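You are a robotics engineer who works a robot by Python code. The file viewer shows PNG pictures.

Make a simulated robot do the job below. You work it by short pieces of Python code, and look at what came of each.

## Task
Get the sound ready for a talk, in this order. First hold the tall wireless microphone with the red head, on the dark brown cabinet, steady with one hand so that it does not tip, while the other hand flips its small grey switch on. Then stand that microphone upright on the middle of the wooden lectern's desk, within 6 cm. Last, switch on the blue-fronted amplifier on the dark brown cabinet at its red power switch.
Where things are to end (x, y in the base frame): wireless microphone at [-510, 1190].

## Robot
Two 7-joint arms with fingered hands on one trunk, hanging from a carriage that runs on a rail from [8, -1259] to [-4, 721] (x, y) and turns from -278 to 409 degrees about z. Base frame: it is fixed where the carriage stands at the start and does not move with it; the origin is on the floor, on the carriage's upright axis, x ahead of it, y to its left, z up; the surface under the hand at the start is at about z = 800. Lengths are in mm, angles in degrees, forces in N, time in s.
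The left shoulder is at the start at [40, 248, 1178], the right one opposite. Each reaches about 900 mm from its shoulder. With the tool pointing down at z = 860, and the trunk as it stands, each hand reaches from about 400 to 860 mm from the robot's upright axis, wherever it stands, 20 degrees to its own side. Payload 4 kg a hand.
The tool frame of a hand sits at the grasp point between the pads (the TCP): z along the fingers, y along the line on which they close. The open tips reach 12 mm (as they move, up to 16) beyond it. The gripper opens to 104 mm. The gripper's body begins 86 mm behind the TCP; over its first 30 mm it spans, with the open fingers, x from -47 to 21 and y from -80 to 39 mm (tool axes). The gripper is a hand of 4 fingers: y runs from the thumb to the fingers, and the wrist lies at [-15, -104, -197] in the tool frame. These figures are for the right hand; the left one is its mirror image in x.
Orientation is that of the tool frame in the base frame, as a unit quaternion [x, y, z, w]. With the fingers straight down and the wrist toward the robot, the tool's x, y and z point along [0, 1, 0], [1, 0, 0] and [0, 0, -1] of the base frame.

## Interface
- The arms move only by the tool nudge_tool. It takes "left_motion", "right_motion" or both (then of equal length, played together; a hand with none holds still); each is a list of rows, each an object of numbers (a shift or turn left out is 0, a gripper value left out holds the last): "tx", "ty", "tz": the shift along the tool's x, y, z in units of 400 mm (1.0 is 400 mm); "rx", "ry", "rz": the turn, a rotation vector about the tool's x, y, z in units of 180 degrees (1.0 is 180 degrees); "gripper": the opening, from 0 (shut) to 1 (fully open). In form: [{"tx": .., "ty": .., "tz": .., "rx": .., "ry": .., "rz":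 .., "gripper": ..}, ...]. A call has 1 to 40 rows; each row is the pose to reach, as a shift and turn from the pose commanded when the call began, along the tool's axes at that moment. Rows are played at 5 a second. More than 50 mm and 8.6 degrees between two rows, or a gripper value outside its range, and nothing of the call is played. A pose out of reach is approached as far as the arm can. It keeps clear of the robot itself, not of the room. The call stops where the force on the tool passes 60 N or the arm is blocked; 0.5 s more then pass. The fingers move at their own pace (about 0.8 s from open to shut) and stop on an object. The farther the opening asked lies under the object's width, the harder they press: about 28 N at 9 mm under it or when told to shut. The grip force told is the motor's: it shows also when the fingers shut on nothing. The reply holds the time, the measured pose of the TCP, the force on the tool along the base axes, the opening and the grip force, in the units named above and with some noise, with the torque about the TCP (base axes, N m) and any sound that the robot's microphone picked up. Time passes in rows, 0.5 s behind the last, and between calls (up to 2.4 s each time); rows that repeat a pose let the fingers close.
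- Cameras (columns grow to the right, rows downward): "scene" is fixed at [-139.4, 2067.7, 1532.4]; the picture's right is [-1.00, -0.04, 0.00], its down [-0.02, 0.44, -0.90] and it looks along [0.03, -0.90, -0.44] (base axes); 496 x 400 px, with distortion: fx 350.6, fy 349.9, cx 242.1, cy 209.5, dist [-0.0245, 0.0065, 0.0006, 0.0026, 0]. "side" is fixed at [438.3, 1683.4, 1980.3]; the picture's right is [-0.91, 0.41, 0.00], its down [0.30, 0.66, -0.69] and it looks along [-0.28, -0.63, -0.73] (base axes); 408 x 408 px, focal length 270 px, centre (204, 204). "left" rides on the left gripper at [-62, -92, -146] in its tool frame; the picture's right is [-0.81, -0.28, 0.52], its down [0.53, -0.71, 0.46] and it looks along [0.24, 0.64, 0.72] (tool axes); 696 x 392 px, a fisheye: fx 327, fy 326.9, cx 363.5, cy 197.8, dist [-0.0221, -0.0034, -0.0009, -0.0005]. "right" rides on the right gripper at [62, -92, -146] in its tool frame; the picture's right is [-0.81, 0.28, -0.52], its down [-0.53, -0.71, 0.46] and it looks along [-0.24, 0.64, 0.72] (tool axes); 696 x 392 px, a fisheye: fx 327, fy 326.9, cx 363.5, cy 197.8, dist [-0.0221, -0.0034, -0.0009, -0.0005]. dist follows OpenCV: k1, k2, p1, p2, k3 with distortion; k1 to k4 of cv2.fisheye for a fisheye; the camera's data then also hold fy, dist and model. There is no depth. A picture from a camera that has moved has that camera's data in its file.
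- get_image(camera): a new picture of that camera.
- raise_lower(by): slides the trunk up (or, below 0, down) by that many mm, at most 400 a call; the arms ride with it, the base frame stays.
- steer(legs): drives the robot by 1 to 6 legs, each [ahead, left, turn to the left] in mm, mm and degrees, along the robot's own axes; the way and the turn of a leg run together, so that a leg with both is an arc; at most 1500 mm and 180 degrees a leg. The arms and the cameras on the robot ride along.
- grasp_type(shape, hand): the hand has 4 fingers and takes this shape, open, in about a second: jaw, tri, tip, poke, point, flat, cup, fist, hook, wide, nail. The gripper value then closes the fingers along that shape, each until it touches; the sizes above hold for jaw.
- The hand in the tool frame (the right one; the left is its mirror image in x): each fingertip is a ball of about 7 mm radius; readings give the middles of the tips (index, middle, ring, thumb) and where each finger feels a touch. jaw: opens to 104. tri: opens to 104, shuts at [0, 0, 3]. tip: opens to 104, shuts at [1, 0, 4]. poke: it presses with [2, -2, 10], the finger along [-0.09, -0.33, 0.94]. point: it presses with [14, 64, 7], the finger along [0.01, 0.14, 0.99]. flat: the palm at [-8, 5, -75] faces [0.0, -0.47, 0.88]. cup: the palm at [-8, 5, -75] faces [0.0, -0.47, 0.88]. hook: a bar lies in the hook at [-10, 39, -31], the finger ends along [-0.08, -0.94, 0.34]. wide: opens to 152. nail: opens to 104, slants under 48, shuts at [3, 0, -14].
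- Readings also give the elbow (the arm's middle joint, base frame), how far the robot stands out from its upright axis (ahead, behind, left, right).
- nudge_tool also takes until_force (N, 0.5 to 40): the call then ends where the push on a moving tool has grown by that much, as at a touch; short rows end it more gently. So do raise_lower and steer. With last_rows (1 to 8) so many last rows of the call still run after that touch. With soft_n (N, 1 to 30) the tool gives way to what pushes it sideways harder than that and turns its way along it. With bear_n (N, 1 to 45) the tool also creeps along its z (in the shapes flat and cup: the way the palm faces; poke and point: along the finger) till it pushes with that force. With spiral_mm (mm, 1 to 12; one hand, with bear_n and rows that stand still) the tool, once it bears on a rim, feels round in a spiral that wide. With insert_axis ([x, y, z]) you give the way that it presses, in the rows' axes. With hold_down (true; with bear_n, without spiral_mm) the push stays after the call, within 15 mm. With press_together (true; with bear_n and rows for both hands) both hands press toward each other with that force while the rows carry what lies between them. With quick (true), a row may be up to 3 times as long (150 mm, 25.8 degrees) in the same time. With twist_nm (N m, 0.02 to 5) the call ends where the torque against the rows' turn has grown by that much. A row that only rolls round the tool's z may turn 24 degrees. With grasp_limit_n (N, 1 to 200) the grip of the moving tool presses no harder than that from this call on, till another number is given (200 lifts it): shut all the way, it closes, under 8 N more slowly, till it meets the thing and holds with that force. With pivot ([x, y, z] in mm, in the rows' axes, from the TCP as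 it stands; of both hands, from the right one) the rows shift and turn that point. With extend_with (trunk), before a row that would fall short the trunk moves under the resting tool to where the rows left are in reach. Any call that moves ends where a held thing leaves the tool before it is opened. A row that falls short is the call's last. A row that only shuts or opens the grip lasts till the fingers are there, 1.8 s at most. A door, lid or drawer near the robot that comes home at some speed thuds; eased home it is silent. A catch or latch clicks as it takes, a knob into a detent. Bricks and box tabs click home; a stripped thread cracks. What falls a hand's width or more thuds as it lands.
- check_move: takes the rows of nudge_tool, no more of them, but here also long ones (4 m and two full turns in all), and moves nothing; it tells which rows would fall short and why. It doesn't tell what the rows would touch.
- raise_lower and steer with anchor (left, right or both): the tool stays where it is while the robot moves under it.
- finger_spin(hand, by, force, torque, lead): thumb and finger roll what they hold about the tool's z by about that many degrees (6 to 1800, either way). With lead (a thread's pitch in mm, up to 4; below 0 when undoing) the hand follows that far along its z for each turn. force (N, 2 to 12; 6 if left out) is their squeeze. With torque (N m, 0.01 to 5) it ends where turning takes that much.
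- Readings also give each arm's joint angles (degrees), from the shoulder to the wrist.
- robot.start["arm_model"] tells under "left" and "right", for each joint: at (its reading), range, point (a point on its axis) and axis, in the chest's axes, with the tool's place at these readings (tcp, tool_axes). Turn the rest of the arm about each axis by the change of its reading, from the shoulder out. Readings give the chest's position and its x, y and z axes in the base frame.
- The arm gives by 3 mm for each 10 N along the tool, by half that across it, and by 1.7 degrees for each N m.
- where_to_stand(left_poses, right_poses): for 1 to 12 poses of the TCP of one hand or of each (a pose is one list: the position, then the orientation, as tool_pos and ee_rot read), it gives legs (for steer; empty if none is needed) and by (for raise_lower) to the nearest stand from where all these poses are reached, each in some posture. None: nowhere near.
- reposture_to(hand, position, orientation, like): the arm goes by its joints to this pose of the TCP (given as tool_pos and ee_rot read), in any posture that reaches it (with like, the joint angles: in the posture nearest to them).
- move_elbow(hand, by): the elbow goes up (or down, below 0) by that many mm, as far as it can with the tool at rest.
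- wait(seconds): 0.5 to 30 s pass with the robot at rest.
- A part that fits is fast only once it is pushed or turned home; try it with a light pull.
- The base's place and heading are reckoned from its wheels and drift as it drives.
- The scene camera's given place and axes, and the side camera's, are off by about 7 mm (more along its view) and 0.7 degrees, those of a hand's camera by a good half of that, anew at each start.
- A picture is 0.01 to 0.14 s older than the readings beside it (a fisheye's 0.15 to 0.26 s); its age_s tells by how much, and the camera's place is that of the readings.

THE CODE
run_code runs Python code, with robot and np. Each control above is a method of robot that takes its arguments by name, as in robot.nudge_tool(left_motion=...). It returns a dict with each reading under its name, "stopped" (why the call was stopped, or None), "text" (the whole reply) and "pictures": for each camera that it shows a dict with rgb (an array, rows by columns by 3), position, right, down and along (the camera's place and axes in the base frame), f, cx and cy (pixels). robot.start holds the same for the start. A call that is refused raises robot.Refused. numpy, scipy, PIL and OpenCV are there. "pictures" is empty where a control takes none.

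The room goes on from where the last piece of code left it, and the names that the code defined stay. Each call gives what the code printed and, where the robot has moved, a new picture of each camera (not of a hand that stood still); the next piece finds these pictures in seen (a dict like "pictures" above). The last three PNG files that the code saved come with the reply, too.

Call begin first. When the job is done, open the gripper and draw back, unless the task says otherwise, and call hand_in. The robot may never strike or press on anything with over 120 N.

Request:
begin()

```text
The code runs in /workdir/runs/start0.
time_s: 0.0
left_tool_pos: [435.3, 464.6, 1153.2]
left_ee_rot: [0.707, 0.707, 0.001, 0.0]
left_contact_force: [0.1, -0.4, 0.4]
left_ft_torque: [0.02, 0.02, -0.02]
left_width: 103.6
left_grasp_force: 0.1
left_shape: jaw
left_fingertips: [[-5.5, 58.6, 3.1], [11.2, 59.0, 4.0], [28.4, 59.9, -0.2], [0.5, -59.1, 2.2]]
left_joint angles: [-3.4, 80.2, 39.0, 116.3, 82.6, -91.7, 19.9]
left_elbow: [63.7, 572.9, 1140.5]
right_tool_pos: [564.6, 68.5, 1233.1]
right_ee_rot: [0.707, 0.707, 0.0, 0.0]
right_contact_force: [0.3, -0.8, 0.1]
right_ft_torque: [-0.02, 0.01, 0.02]
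right_width: 103.7
right_grasp_force: 0.1
right_shape: jaw
right_fingertips: [[6.6, 57.8, 3.3], [-10.9, 59.2, 4.1], [-28.4, 59.8, -1.0], [0.1, -58.6, 1.8]]
right_joint angles: [120.1, 7.2, -88.8, 74.4, -96.6, 88.5, -112.8]
right_elbow: [322.6, -259.8, 1341.4]
trunk travel left (down, up): [-300.0, 463.0]
robot x, y, heading: [-1.5, 2.3, -0.0]
stands out: [641.0, 94.0, 640.0, 324.0]
chest position: [-0.5, -0.4, 1177.0]
chest axes: [[1.0, 0.0, 0.0], [0.0, 1.0, 0.0], [0.0, 0.0, 1.0]]
at 0 s; pictures: scene, right, left, side
```

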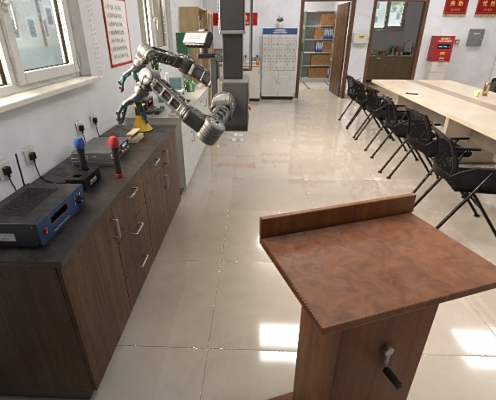

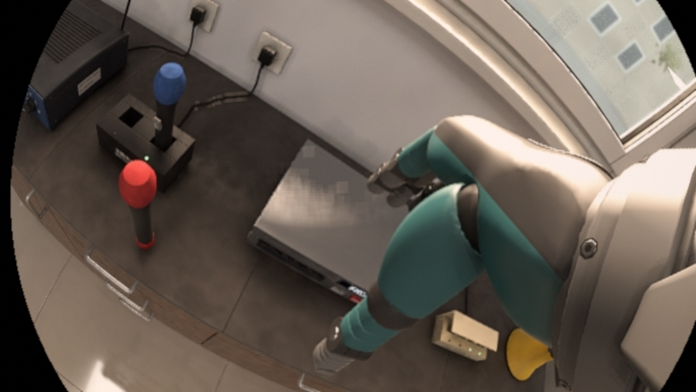

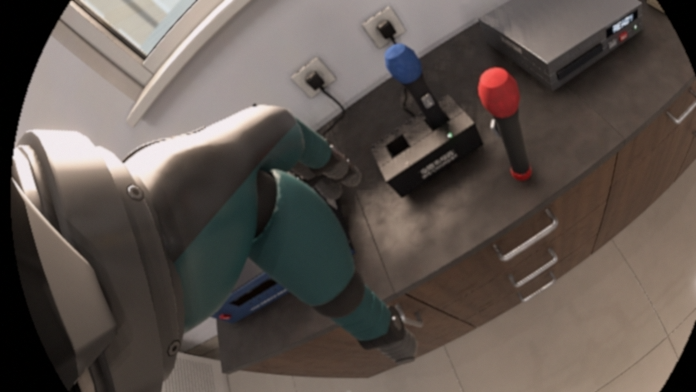

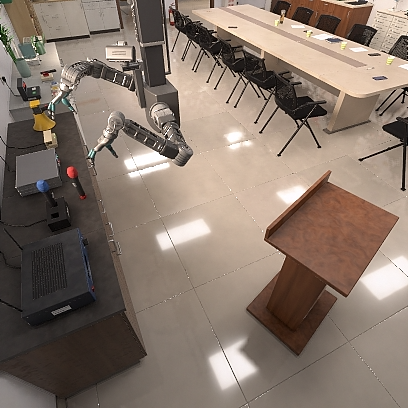

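```python
import cv2, os
from PIL import Image
print(robot.start.keys())
print(robot.start['arm_model'])
for k,p in robot.start['pictures'].items():
    print(k, {a:b for a,b in p.items() if a!='rgb'})
def up(p,name,box=None,s=3):
    im=Image.fromarray(p['rgb'] if isinstance(p,dict) else p)
    if box: im=im.crop(box)
    im=im.resize((int(im.width*s),int(im.height*s)),Image.BICUBIC); im.save(name)
P0=robot.start['pictures']
up(P0['scene'],'a.png',(0,80,200,280),5)
up(P0['left'],'b.png',(350,20,600,220),4)
up(P0['right'],'c.png',(10,30,260,280),4)
print(os.listdir('.'))
```

```text
dict_keys(['stopped', 'text', 'time_s', 'left_tool_pos', 'left_ee_rot', 'left_contact_force', 'left_ft_torque', 'left_width', 'left_grasp_force', 'left_shape', 'left_fingertips', 'left_joint angles', 'left_elbow', 'right_tool_pos', 'right_ee_rot', 'right_contact_force', 'right_ft_torque', 'right_width', 'right_grasp_force', 'right_shape', 'right_fingertips', 'right_joint angles', 'right_elbow', 'trunk travel left (down, up)', 'robot x, y, heading', 'stands out', 'chest position', 'chest axes', 'pictures', 'arm_model'])
{'left': {'at': [-3.36, 80.22, 38.98, 116.34, 82.57, -91.69, 19.94], 'range': [[-66.0, 170.0], [-23.0, 147.0], [-147.0, 147.0], [2.0, 144.0], [-164.0, 164.0], [-115.0, 115.0], [-172.0, 172.0]], 'point': [[40.0, 176.5, 0.0], [40.0, 248.3, 0.0], [39.0, 344.2, -16.5], [61.8, 571.3, -37.4], [155.0, 561.5, 32.0], [330.0, 479.9, 172.8], [363.1, 479.9, 128.9]], 'axis': [[0.0, -1.0, 0.0], [0.9983, 0.0, -0.0586], [0.01, -0.9855, 0.1696], [0.583, -0.1321, -0.8016], [-0.7324, 0.3415, -0.589], [-0.2732, -0.9398, -0.2052], [-0.6018, 0.0005, 0.7986]], 'slides': [False, False, False, False, False, False, False], 'tcp': [434.5, 464.8, -24.4], 'tool_axes': [[0.0009, 1.0, 0.0], [1.0, -0.0009, 0.0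], [0.0, 0.0, -1.0]]}, 'right': {'at': [120.12, 7.24, -88.76, 74.44, -96.63, 88.5, -112.81], 'range': [[-66.0, 170.0], [-23.0, 147.0], [-147.0, 147.0], [2.0, 144.0], [-164.0, 164.0], [-115.0, 115.0], [-172.0, 172.0]], 'point': [[40.0, -176.5, 0.0], [40.0, -248.3, 0.0], [123.5, -260.5, 48.5], [321.4, -258.7, 164.1], [382.6, -166.9, 202.1], [460.2, 53.4, 252.9], [493.3, 53.4, 208.9]], 'axis': [[0.0, -1.0, 0.0], [0.5018, 0.0, -0.865], [0.8581, -0.1261, 0.4978], [-0.504, -0.0215, 0.8634], [0.3248, 0.9216, 0.2126], [-0.7367, 0.3874, -0.5542], [0.6014, 0.0007, -0.799]], 'slides': [False, False, False, False, False, False, False], 'tcp': [564.5, 68.5, 55.6], 'tool_axes': [[-0.0006, 1.0, 0.0004], [1.0, 0.0006, -0.0005], [-0.0005, 0.0004, -1.0]]}}
scene {'position': array([-139.4, 2067.7, 1532.4]), 'right': array([-0.9994, -0.0358,  0.    ]), 'down': array([-0.0158,  0.4427, -0.8965]), 'along': array([ 0.0321, -0.8959, -0.443 ]), 'f': 350.6, 'cx': 242.1, 'cy': 209.5, 'fy': 349.9, 'dist': array([-0.0245,  0.0065,  0.0006,  0.0026,  0.    ]), 'model': 'radial', 'age_s': 0.066}
right {'position': array([ 473.7,  131.1, 1379.6]), 'right': array([ 0.2775, -0.8104,  0.5161]), 'down': array([-0.7134, -0.5336, -0.4542]), 'along': array([ 0.6435, -0.2421, -0.7261]), 'f': 327.0, 'cx': 363.5, 'cy': 197.8, 'fy': 326.9, 'dist': array([-0.0221, -0.0034, -0.0009, -0.0005]), 'model': 'fisheye', 'age_s': 0.231}
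left {'position': array([ 342.6,  402.2, 1299.8]), 'right': array([-0.2766, -0.8102, -0.5167]), 'down': array([-0.7133,  0.5334, -0.4547]), 'along': array([ 0.644 ,  0.2428, -0.7255]), 'f': 327.0, 'cx': 363.5, 'cy': 197.8, 'fy': 326.9, 'dist': array([-0.0221, -0.0034, -0.0009, -0.0005]), 'model': 'fisheye', 'age_s': 0.161}
side {'position': array([ 438.3, 1683.4, 1980.3]), 'right': array([-0.9103,  0.4139,  0.    ]), 'down': array([ 0.3003,  0.6603, -0.6884]), 'along': array([-0.285 , -0.6266, -0.7253]), 'f': 269.9, 'cx': 204.0, 'cy': 204.0, 'age_s': 0.06}
['now.json', '.link', '.new', 'a.png', '.mark', 'c.png', '.shown', 'printed.txt', 'pics', 'b.png']
at 0 s; pictures: a.png, b.png, c.png
```

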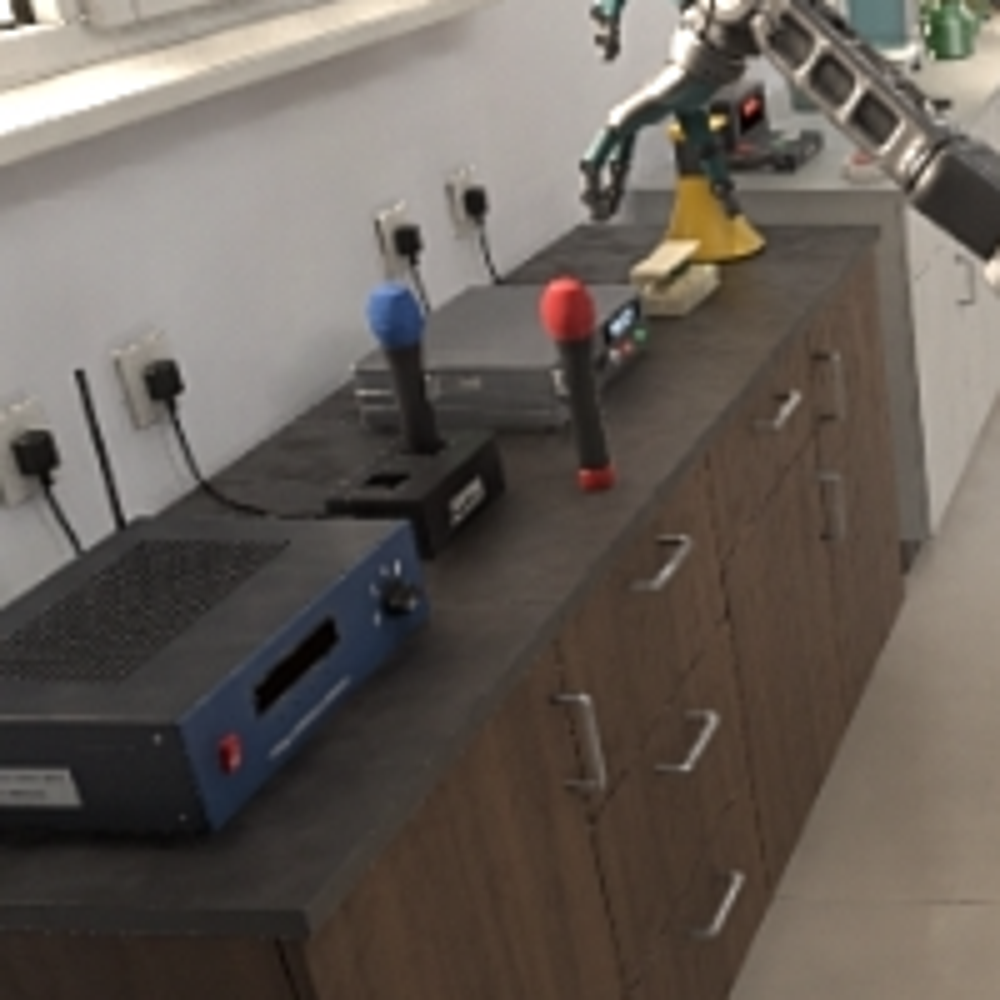

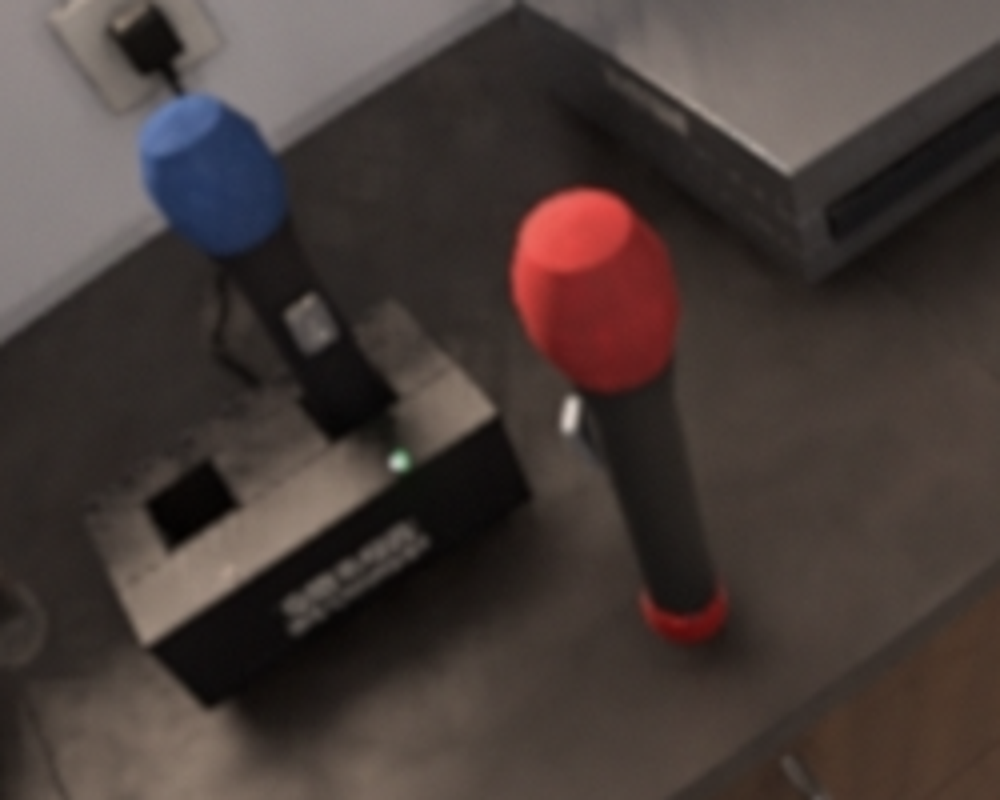

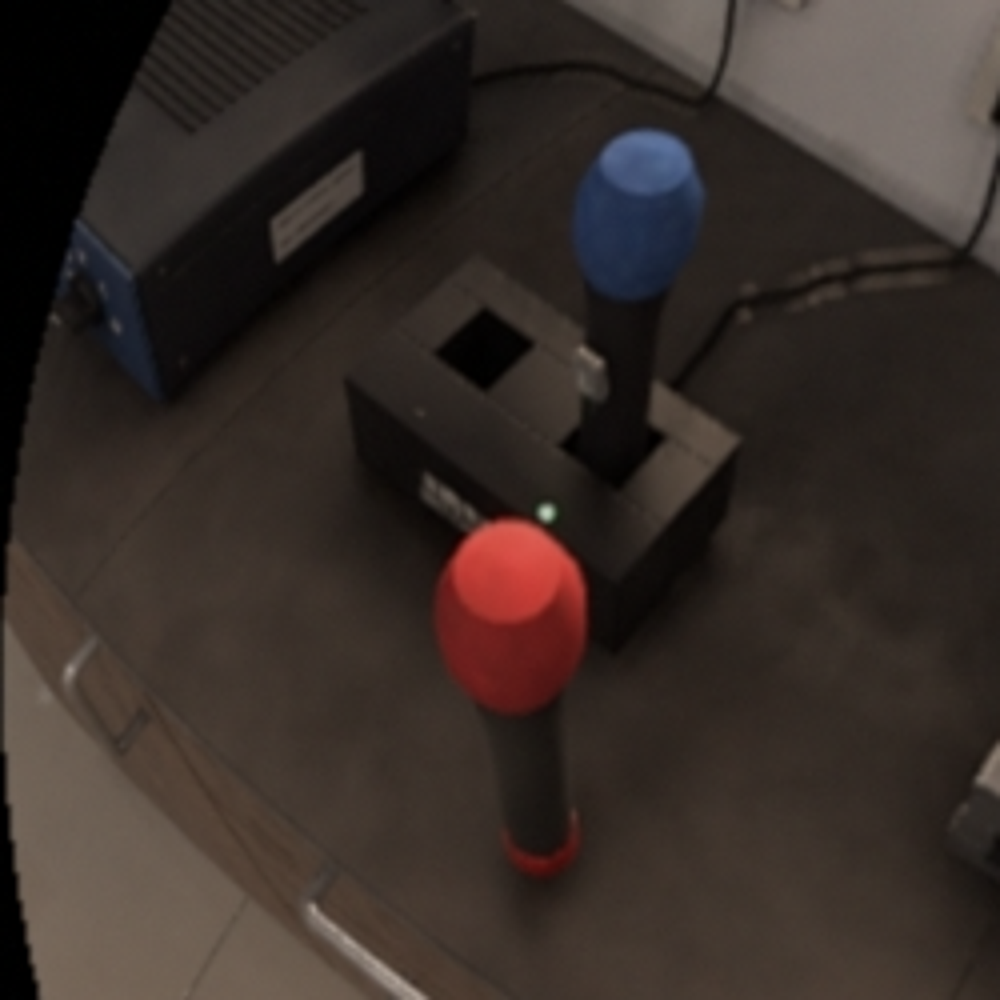

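```python
from scipy.spatial.transform import Rotation as Rot
from scipy.optimize import least_squares
np.set_printoptions(precision=1,suppress=True)
def Kof(p): return np.array([[p['f'],0,p['cx']],[0,p.get('fy',p['f']),p['cy']],[0,0,1.]])
def Rof(p): return np.array([p['right'],p['down'],p['along']],float)
def ray(p,u,v):
    pt=np.array([[[u,v]]],float)
    if p.get('model')=='fisheye':
        xd=(u-p['cx'])/p['f']; yd=(v-p['cy'])/p['fy']; td=np.hypot(xd,yd); k=p['dist']; t=td
        for _ in range(20): t=td/(1+k[0]*t**2+k[1]*t**4+k[2]*t**6+k[3]*t**8)
        d=np.array([np.sin(t)*xd/max(td,1e-9),np.sin(t)*yd/max(td,1e-9),np.cos(t)])
    else:
        q=cv2.undistortPoints(pt,Kof(p),np.array(p.get('dist',np.zeros(5)),float))[0,0]
        d=np.array([q[0],q[1],1.])
    d=Rof(p).T@d
    return np.array(p['position'],float), d/np.linalg.norm(d)
def proj(p,X):
    c=Rof(p)@(np.array(X,float)-p['position'])
    if p.get('model')=='fisheye':
        r=np.hypot(c[0],c[1]); t=np.arctan2(r,c[2]); k=p['dist']
        td=t*(1+k[0]*t**2+k[1]*t**4+k[2]*t**6+k[3]*t**8)
        return np.array([p['cx']+p['f']*td*c[0]/r,p['cy']+p['fy']*td*c[1]/r])
    return cv2.projectPoints(c[None],np.zeros(3),np.zeros(3),Kof(p),np.array(p.get('dist',np.zeros(5)),float))[0][0,0]
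def tri(*obs):
    A=np.zeros((3,3));b=np.zeros(3)
    for p,u,v in obs:
        o,d=ray(p,u,v); M=np.eye(3)-np.outer(d,d); A+=M;b+=M@o
    X=np.linalg.solve(A,b)
    X=least_squares(lambda X:np.concatenate([proj(p,X)-[u,v] for p,u,v in obs]),X).x
    return X,[np.round(proj(p,X)-[u,v],1) for p,u,v in obs]
def onz(p,u,v,z):
    o,d=ray(p,u,v); return o+d*(z-o[2])/d[2]
L,R_,S,D=P0['left'],P0['right'],P0['scene'],P0['side']
f=lambda x0,y0,s:(lambda u,v:(x0+(u+.5)/s-.5,y0+(v+.5)/s-.5))
fl,fr,fs=f(350,20,4),f(10,30,4),f(0,80,5)
print('top',tri((L,*fl(575,230)),(R_,*fr(507,570)),(S,*fs(565,280))))
print('top',tri((L,*fl(575,230)),(R_,*fr(507,570))))
print('base',tri((L,*fl(686,612)),(R_,*fr(541,845)),(S,*fs(596,482))))
print('base',tri((L,*fl(686,612)),(R_,*fr(541,845))))
print('bluetop',tri((L,*fl(182,125)),(R_,*fr(645,160)),(S,*fs(390,285))))
print('led',tri((L,*fl(400,461)),(R_,*fr(546,512))))
print('sw',tri((L,*fl(570,415)),(S,*fs(560,380))))
up(S,'a.png',(240,170,496,400),4)
up(D,'b.png',(230,150,408,370),5)
up(D,'c.png',(0,140,160,340),5)
```

```text
top (array([ 618.5,  284.5, 1040.1]), [array([ 2.2, -1.2]), array([-1.3, -1.6]), array([-1.6,  5.9])])
top (array([ 621.4,  285.1, 1035.6]), [array([1.4, 0.6]), array([ 0.1, -1.5])])
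base (array([614.4, 284.4, 827.9]), [array([ 3.1, -0.5]), array([-1.3, -2.4]), array([-0.9,  3. ])])
base (array([618.6, 284.9, 818. ]), [array([2.2, 1.1]), array([ 0.2, -2.4])])
bluetop (array([ 762.6,  355. , 1057.2]), [array([ 1.2, -1.5]), array([-1.1, -1.4]), array([0.1, 5.2])])
led (array([717.3, 355.6, 888. ]), [array([1.2, 0.6]), array([ 0. , -1.3])])
sw (array([618.3, 310.6, 972.3]), [array([0.1, 0.1]), array([-0.4, -0.2])])
at 0 s; pictures: a.png, b.png, c.png
```

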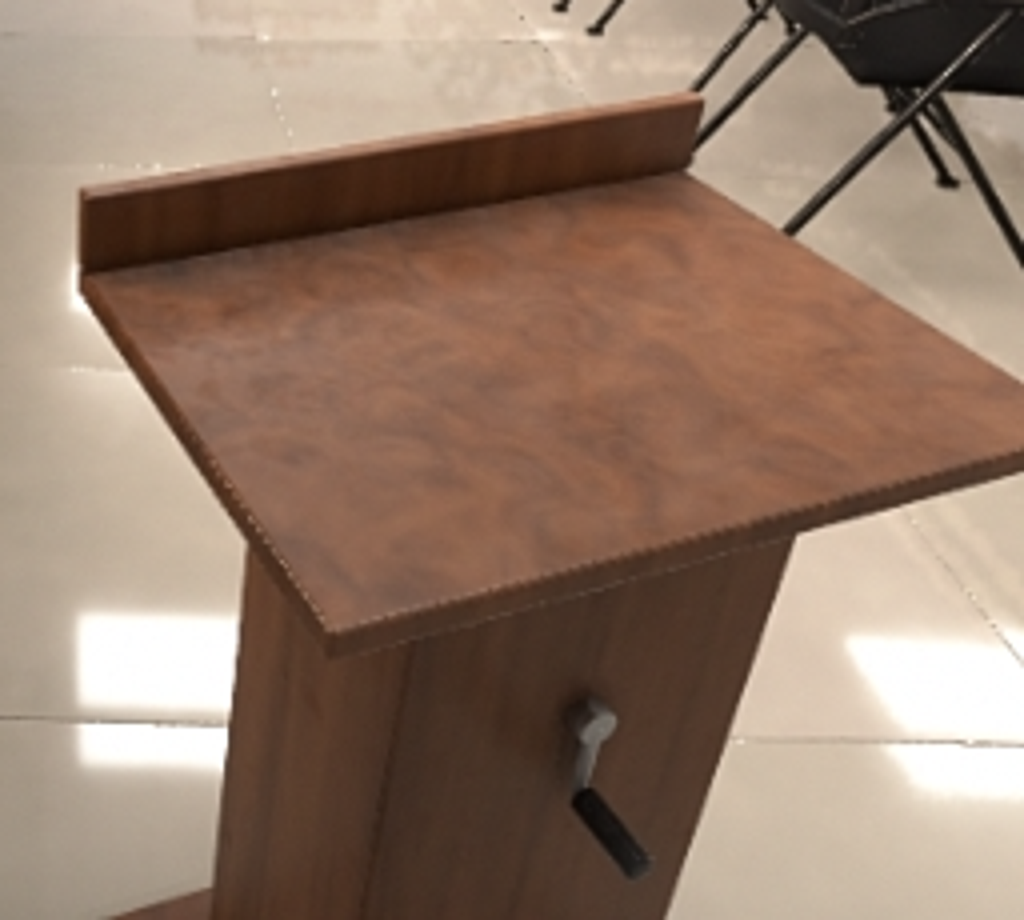

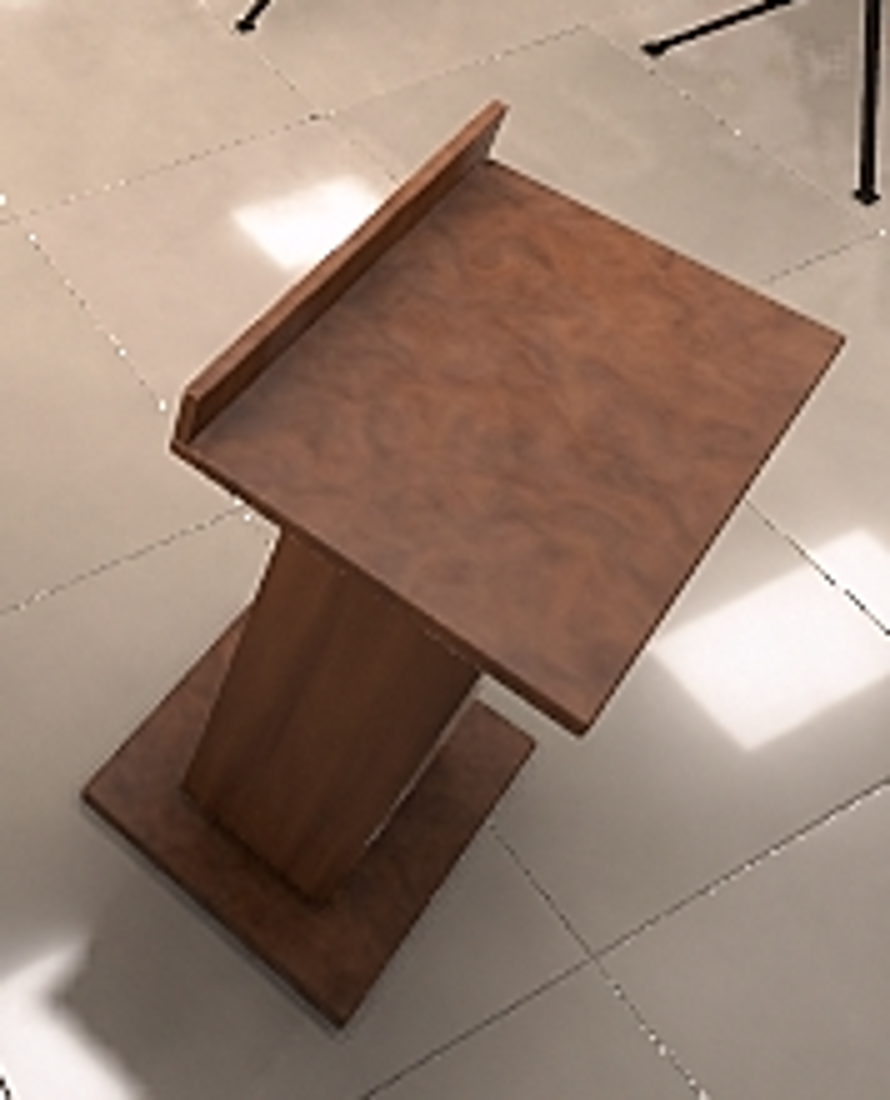

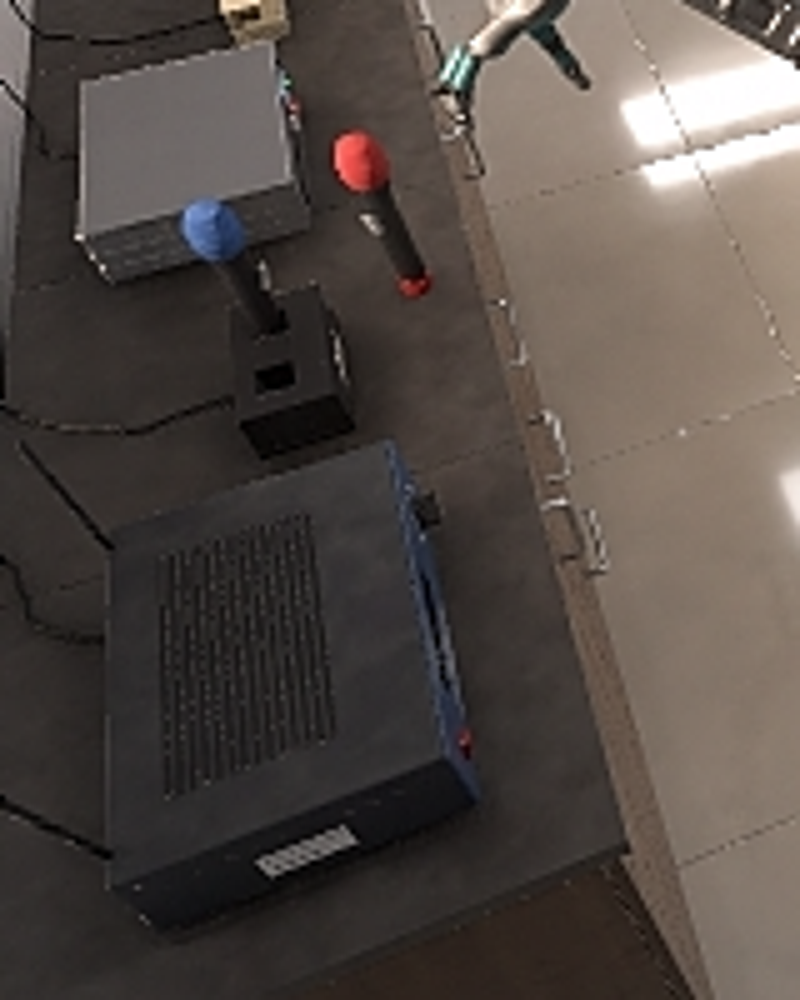

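```python
fs2=f(240,170,4); fd=f(230,150,5); fd2=f(0,140,5)
pts={'near':((332,634),(583,732)),'left':((88,274),(190,445)),'far':((690,170),(490,162)),'lipL':((86,192),(195,398)),'lipR':((700,95),(503,105))}
for k,(a,b) in pts.items(): print(k,tri((S,*fs2(*a)),(D,*fd(*b))))
print('top',tri((L,*fl(575,230)),(R_,*fr(507,570)),(D,*fd2(355,145))))
print('amp sw',tri((S,*fs(231,752)),(D,*fd2(464,742))))
print('amp corner top',tri((S,*fs(178,722)),(D,*fd2(447,752))))
print('amp corner bot',tri((S,*fs(215,828)),(D,*fd2(478,800))))
print('amp corner2 top',tri((S,*fs(412,521)),(D,*fd2(390,440)),(R_,*fr(133,275))))
print('cab corner',tri((S,*fs(305,910)),(D,*fd2(627,845))))
print('sw',tri((L,*fl(570,415)),(S,*fs(560,380)),(D,*fd2(370,222))))
for z in (950,1000): print(onz(D,*fd(845,340),z))
for a in [(205,705),(530,497),(812,280),(690,795),(1000,575)]: print(onz(L,*fl(*a),812))
```

```text
near (array([-295.3, 1477.3,  942.3]), [array([-1.6,  1.5]), array([ 1.9, -3.4])])
left (array([-161.7, 1110.3,  952.5]), [array([-1.7,  1.7]), array([ 1.8, -3.1])])
far (array([-709.8,  913.2,  953.6]), [array([-1.8,  2. ]), array([ 2.5, -3.5])])
lipL (array([-157.7, 1105. , 1022.4]), [array([-2.,  2.]), array([ 2.1, -3.5])])
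lipR (array([-711.1,  897.6, 1022.2]), [array([-1.6,  1.8]), array([ 2.3, -3. ])])
top (array([ 622.7,  285.5, 1033.5]), [array([0.9, 1.5]), array([ 0.6, -1.5]), array([-0. , -3.2])])
amp sw (array([644. , 974.3, 883.5]), [array([-3.1,  2.4]), array([ 1.7, -4.3])])
amp corner top (array([ 650.9, 1009.1,  929.3]), [array([-2.8,  2.2]), array([ 1.5, -3.9])])
amp corner bot (array([ 650.5, 1006. ,  837. ]), [array([-3.1,  2.3]), array([ 1.7, -4.3])])
amp corner2 top (array([660.2, 616.3, 914.2]), [array([-2.2,  3.8]), array([ 0.4, -4.8]), array([-0.4, -0.2])])
cab corner (array([ 539.3, 1093.5,  827.2]), [array([-3.3,  2.6]), array([ 1.9, -5. ])])
sw (array([634.4, 305.6, 952.7]), [array([-0. ,  0.4]), array([-2.4,  3. ]), array([ 0.2, -4.9])])
[-817.3 1283.6  950. ]
[-756.4 1303.  1000. ]
[727.1 493.6 812. ]
[725.1 308.5 812. ]
[739.6 116.  812. ]
[554.4 330.8 812. ]
[553.  161.4 812. ]
at 0 s; pictures: none, as the robot has not moved
```

```python
st=dict(robot.start)
def upd(r):
    for k,v in r.items():
        if k!='pictures': st[k]=v
    return r
def pose(h): return np.array(st[h+'_tool_pos'],float), Rot.from_quat(st[h+'_ee_rot'])
def side(hand,h,tilt=0,roll=0):
    h=np.radians(h);t=np.radians(tilt)
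    z=np.array([np.cos(t)*np.cos(h),np.cos(t)*np.sin(h),-np.sin(t)])
    u=np.array([np.sin(t)*np.cos(h),np.sin(t)*np.sin(h),np.cos(t)])
    x=u if hand=='right' else -u
    return Rot.from_matrix(np.array([x,np.cross(z,x),z]).T)*Rot.from_euler('z',roll,degrees=True)
def row(p0,R0,p,R,g=None):
    t=R0.inv().apply(np.array(p,float)-p0)/400; r=(R0.inv()*R).as_rotvec()/np.pi
    d=dict(tx=t[0],ty=t[1],tz=t[2],rx=r[0],ry=r[1],rz=r[2])
    if g is not None: d['gripper']=g
    return {k:float(v) for k,v in d.items()}
def path(hand,wps,mm=30,deg=6,g=None,n=None):
    p0,R0=pose(hand); rows=[]; pa,Ra=p0,R0
    for p,R in wps:
        p=pa if p is None else np.array(p,float); R=Ra if R is None else R
        rv=(Ra.inv()*R).as_rotvec()
        k=n or max(1,int(np.ceil(max(np.linalg.norm(p-pa)/mm,np.degrees(np.linalg.norm(rv))/deg))))
        for i in range(1,k+1): rows.append(row(p0,R0,pa+(p-pa)*i/k,Ra*Rot.from_rotvec(rv*i/k),g))
        pa,Ra=p,R
    return rows
def brief(hands=('left','right')):
    print('t',st['time_s'],'stopped',st['stopped'],'base',st['robot x, y, heading'],'chest',st['chest position'])
    for h in hands:
        print(' ',h,st[h+'_tool_pos'],st[h+'_ee_rot'],'F',st[h+'_contact_force'],'T',st[h+'_ft_torque'],'w',st[h+'_width'],'g',st[h+'_grasp_force'],'\n    q',st[h+'_joint angles'],'elb',st[h+'_elbow'])
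def go(hand,wps,mm=30,deg=6,g=None,**kw):
    r=upd(robot.nudge_tool(**{hand+'_motion':path(hand,wps,mm,deg,g)},**kw)); return r
def chk(hand,wps):
    r=robot.check_move(**{hand+'_motion':path(hand,wps,n=1)}); print(r['text'])
AM=robot.start['arm_model']
def fk(hand,q,cp=None,ca=None):
    m=AM[hand]; Rr=np.eye(3); t=np.zeros(3); pts=[]
    for i in range(7):
        a=np.array(m['axis'][i]);p=np.array(m['point'][i]); pts.append(Rr@p+t)
        Ri=Rot.from_rotvec(a/np.linalg.norm(a)*np.radians(q[i]-m['at'][i])).as_matrix()
        t=t+Rr@(p-Ri@p); Rr=Rr@Ri
    cp=np.array(st['chest position']) if cp is None else np.array(cp,float); ca=np.array(st['chest axes']).T if ca is None else ca
    return cp+ca@(Rr@np.array(m['tcp'])+t), Rot.from_matrix(ca@Rr@np.array(m['tool_axes']).T), np.array([cp+ca@p for p in pts])
def iks(hand,p,R,cp=None,ca=None,N=25,seed=0):
    rg=np.array(AM[hand]['range']); rs=np.random.RandomState(seed); out=[]
    mid=rg.mean(1); hw=(rg[:,1]-rg[:,0])/2
    for i in range(N):
        q0=mid+hw*rs.uniform(-.8,.8,7)
        def e(q):
            a,b,_=fk(hand,q,cp,ca); return np.concatenate([a-p,300*(R.inv()*b).as_rotvec(),1.5*((q-mid)/hw)**3])
        s=least_squares(e,q0,bounds=(rg[:,0],rg[:,1]),max_nfev=60)
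        if np.linalg.norm(s.fun[:6])<2 and not any(np.abs(s.x-o).max()<15 for o in out): out.append(s.x)
    return out
MIC=np.array([621.,285.,810.])
for nm,hand,p,R,cp in [('grip','right',MIC+[0,0,85],side('right',35,20),(0,285,1177)),('turn','right',MIC+[0,0,85],side('right',90,20),(0,285,1177)),('poke','left',MIC+[-10,30,140],side('left',-50,0),(0,285,1177))]:
    for q in iks(hand,p,R,cp,N=12): print(nm,q,fk(hand,q,cp)[2][[3,5]].round().tolist())
chk('right',[(MIC+[-100,-80,120],side('right',35,20))])
```

```text
grip [  99.8    5.2 -138.6   99.1 -164.    79.    35. ] [[364.0, 27.0, 1209.0], [405.0, 261.0, 948.0]]
grip [ 36.1  20.  -65.2  99.1 -29.8 -71.2 154.7] [[236.0, -48.0, 930.0], [405.0, 261.0, 948.0]]
grip [ 16.9   6.1 -42.4  99.1 138.2  58.5 -44.6] [[156.0, 23.0, 873.0], [405.0, 261.0, 948.0]]
grip [  90.1   14.1 -126.8   99.1    6.7  -81.4 -157. ] [[361.0, -18.0, 1159.0], [405.0, 261.0, 948.0]]
grip [ 14.5   3.4 -39.3  99.1 -43.4 -56.2 132.4] [[145.0, 37.0, 868.0], [405.0, 261.0, 948.0]]
turn [  51.5   37.9  -72.    87.4  -90.     8.7 -132.6] [[261.0, -139.0, 1014.0], [517.0, 95.0, 948.0]]
turn [ 65.4  39.4 -91.4  87.4  65.4   1.7  83.3] [[285.0, -146.0, 1064.0], [517.0, 95.0, 948.0]]
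turn [ 32.6  27.6 -43.1  87.4  76.6 -26.1  40.6] [[219.0, -95.0, 939.0], [517.0, 95.0, 948.0]]
turn [ 23.9  15.8 -25.8  87.4  68.  -38.8  33.1] [[193.0, -39.0, 900.0], [517.0, 95.0, 948.0]]
poke [  -2.3  -19.1   -8.   105.8 -164.    18.5 -124.5] [[58.0, 423.0, 871.0], [404.0, 399.0, 935.0]]
poke [ 12.7  18.2 -36.9 105.7 -42.2 -31.  151.5] [[133.0, 617.0, 876.0], [404.0, 399.0, 935.0]]
poke [ 23.9  28.8 -51.5 105.8 135.4  40.5 -11.4] [[177.0, 668.0, 914.0], [404.0, 399.0, 935.0]]
poke [  74.9   35.7 -111.6  105.8  -33.3  -66.9 -152.8] [[308.0, 699.0, 1093.0], [404.0, 399.0, 935.0]]
poke [  3.2   1.5 -21.9 105.7 -26.  -20.5 117.1] [[87.0, 530.0, 854.0], [404.0, 399.0, 935.0]]
every row is in reach
right fingertips at the last pose, as now bent (base frame): [[558.0, 160.0, 935.0], [555.0, 157.0, 919.0], [547.0, 151.0, 904.0], [488.0, 255.0, 930.0]]
at 0 s; pictures: scene, side
```

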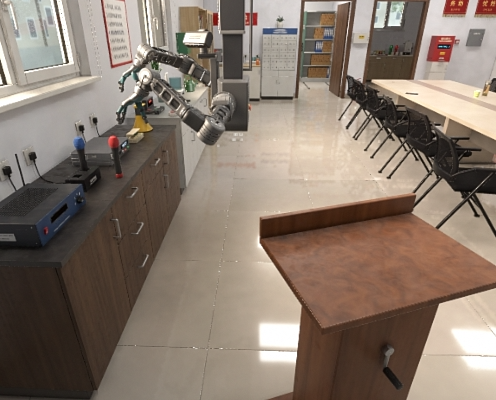

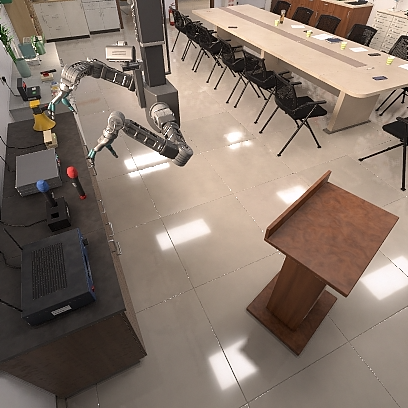

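```python
r=upd(robot.steer(legs=[[0,250,0]])); print(r['text'])
for s in ('poke','point'):
    r=upd(robot.grasp_type(shape=s,hand='left')); print(s,r['left_fingertips'],r['left_width'])
    p=robot.get_image(camera='left')['pictures']['left']; up(p,s+'.png',None,1.5)
```

```text
time_s: 2.2
left_tool_pos: [433.3, 711.0, 1153.8]
left_ee_rot: [0.707, 0.707, 0.001, 0.0]
left_contact_force: [-0.4, 1.0, 0.3]
left_ft_torque: [-0.01, -0.02, 0.0]
left_width: 103.6
left_grasp_force: 0.0
left_shape: jaw
left_fingertips: [[-5.5, 58.6, 3.1], [11.2, 59.0, 4.0], [28.4, 59.9, -0.2], [0.5, -59.1, 2.2]]
left_joint angles: [-3.4, 80.2, 39.0, 116.3, 82.6, -91.7, 19.9]
left_elbow: [59.4, 820.0, 1143.4]
right_tool_pos: [561.9, 315.9, 1232.5]
right_ee_rot: [0.707, 0.707, 0.0, 0.0]
right_contact_force: [-0.1, 0.0, 0.3]
right_ft_torque: [-0.01, -0.02, 0.0]
right_width: 103.7
right_grasp_force: 0.1
right_shape: jaw
right_fingertips: [[6.6, 57.8, 3.3], [-10.9, 59.2, 4.1], [-28.4, 59.8, -1.0], [0.1, -58.6, 1.8]]
right_joint angles: [120.1, 7.2, -88.8, 74.4, -96.6, 88.5, -112.8]
right_elbow: [316.7, -13.4, 1344.6]
trunk travel left (down, up): [-300.0, 463.0]
robot x, y, heading: [-2.9, 245.9, -0.1]
stands out: [641.0, 94.0, 640.0, 324.0]
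chest position: [-1.4, 247.0, 1178.2]
chest axes: [[1.0, 0.0002, 0.0], [-0.0002, 1.0, 0.0002], [0.0, -0.0002, 1.0]]
poke [[-1.5, 5.8, 4.9], [8.5, -3.6, -44.5], [25.3, -7.2, -50.9], [-10.8, 1.9, -37.4]] 0.0
point [[-13.4, 64.2, 1.6], [8.9, -6.5, -54.8], [24.1, -10.7, -58.7], [-19.1, 32.9, -28.4]] 0.0
at 5 s; pictures: scene, right, left, side, poke.png, point.png
```

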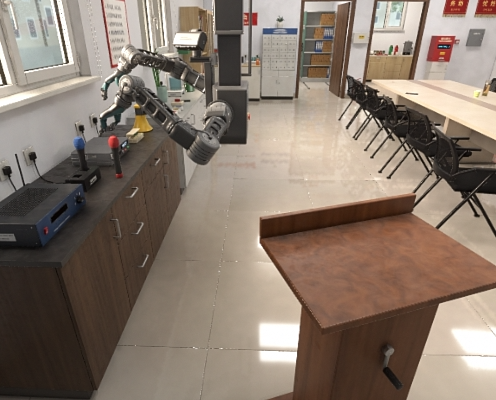

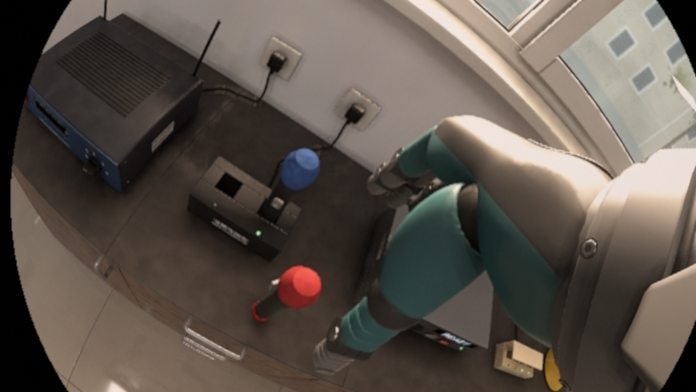

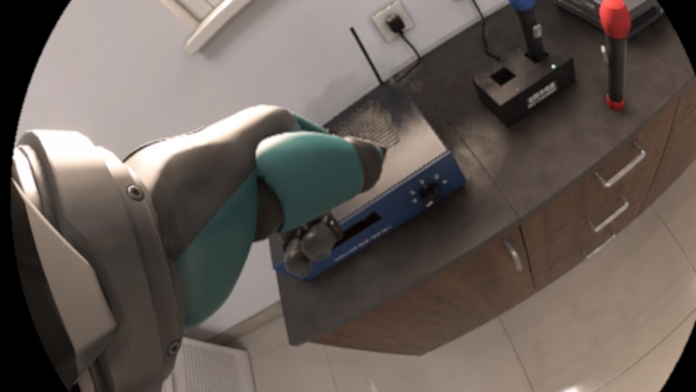

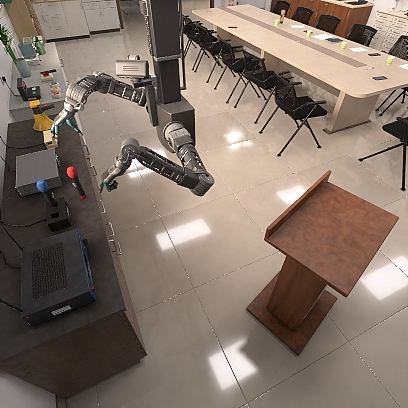

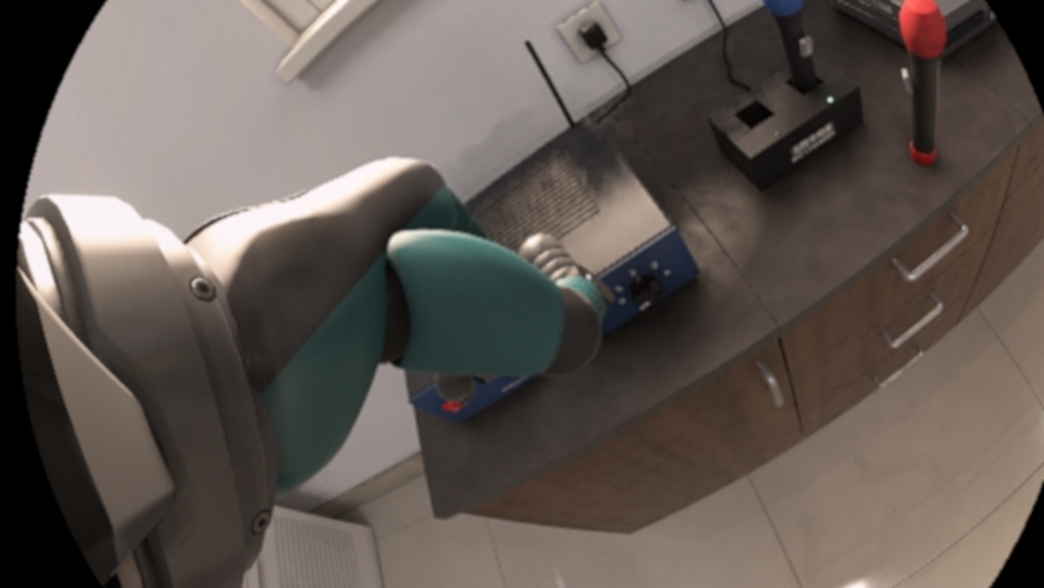

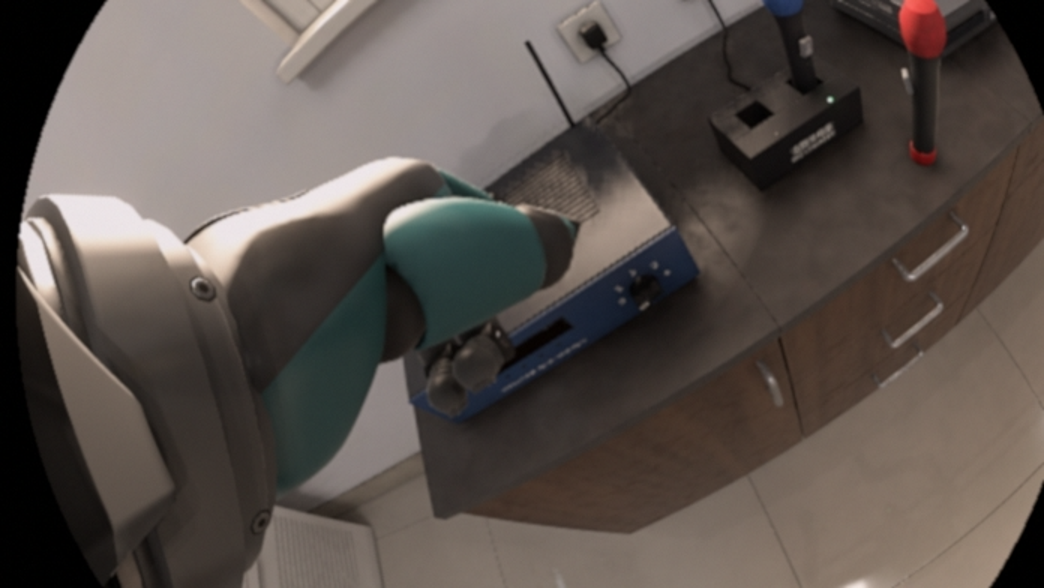

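```python
P1=dict(seen)
up(P1['left'],'a.png',(500,0,660,120),7)
up(P1['right'],'b.png',(220,130,350,340),5)
r=upd(robot.grasp_type(shape='poke',hand='left')); r=upd(robot.wait(seconds=1)); print(r['left_fingertips'])
p=robot.get_image(camera='left')['pictures']['left']
def mark(p,pts,name,box=None,s=3):
    im=Image.fromarray(p['rgb']); box=box or (0,0,im.width,im.height); im=im.crop(box); im=np.array(im.resize((int(im.width*s),int(im.height*s)),Image.BICUBIC))
    for X in pts:
        u=(proj(p,X)-box[:2]+.5)*s-.5; cv2.circle(im,(int(round(u[0])),int(round(u[1]))),3,(0,255,0),-1)
    Image.fromarray(im).save(name)
def tips(h):
    p,R=pose(h); return [p+R.apply(t) for t in st[h+'_fingertips']]
mark(p,tips('left'),'c.png',(250,120,470,300),4)
```

```text
[[-2.6, 0.6, 2.8], [8.9, -4.4, -46.7], [25.0, -7.3, -55.7], [-5.8, -2.7, -40.5]]
at 8 s; pictures: scene, side, a.png, b.png, c.png
```

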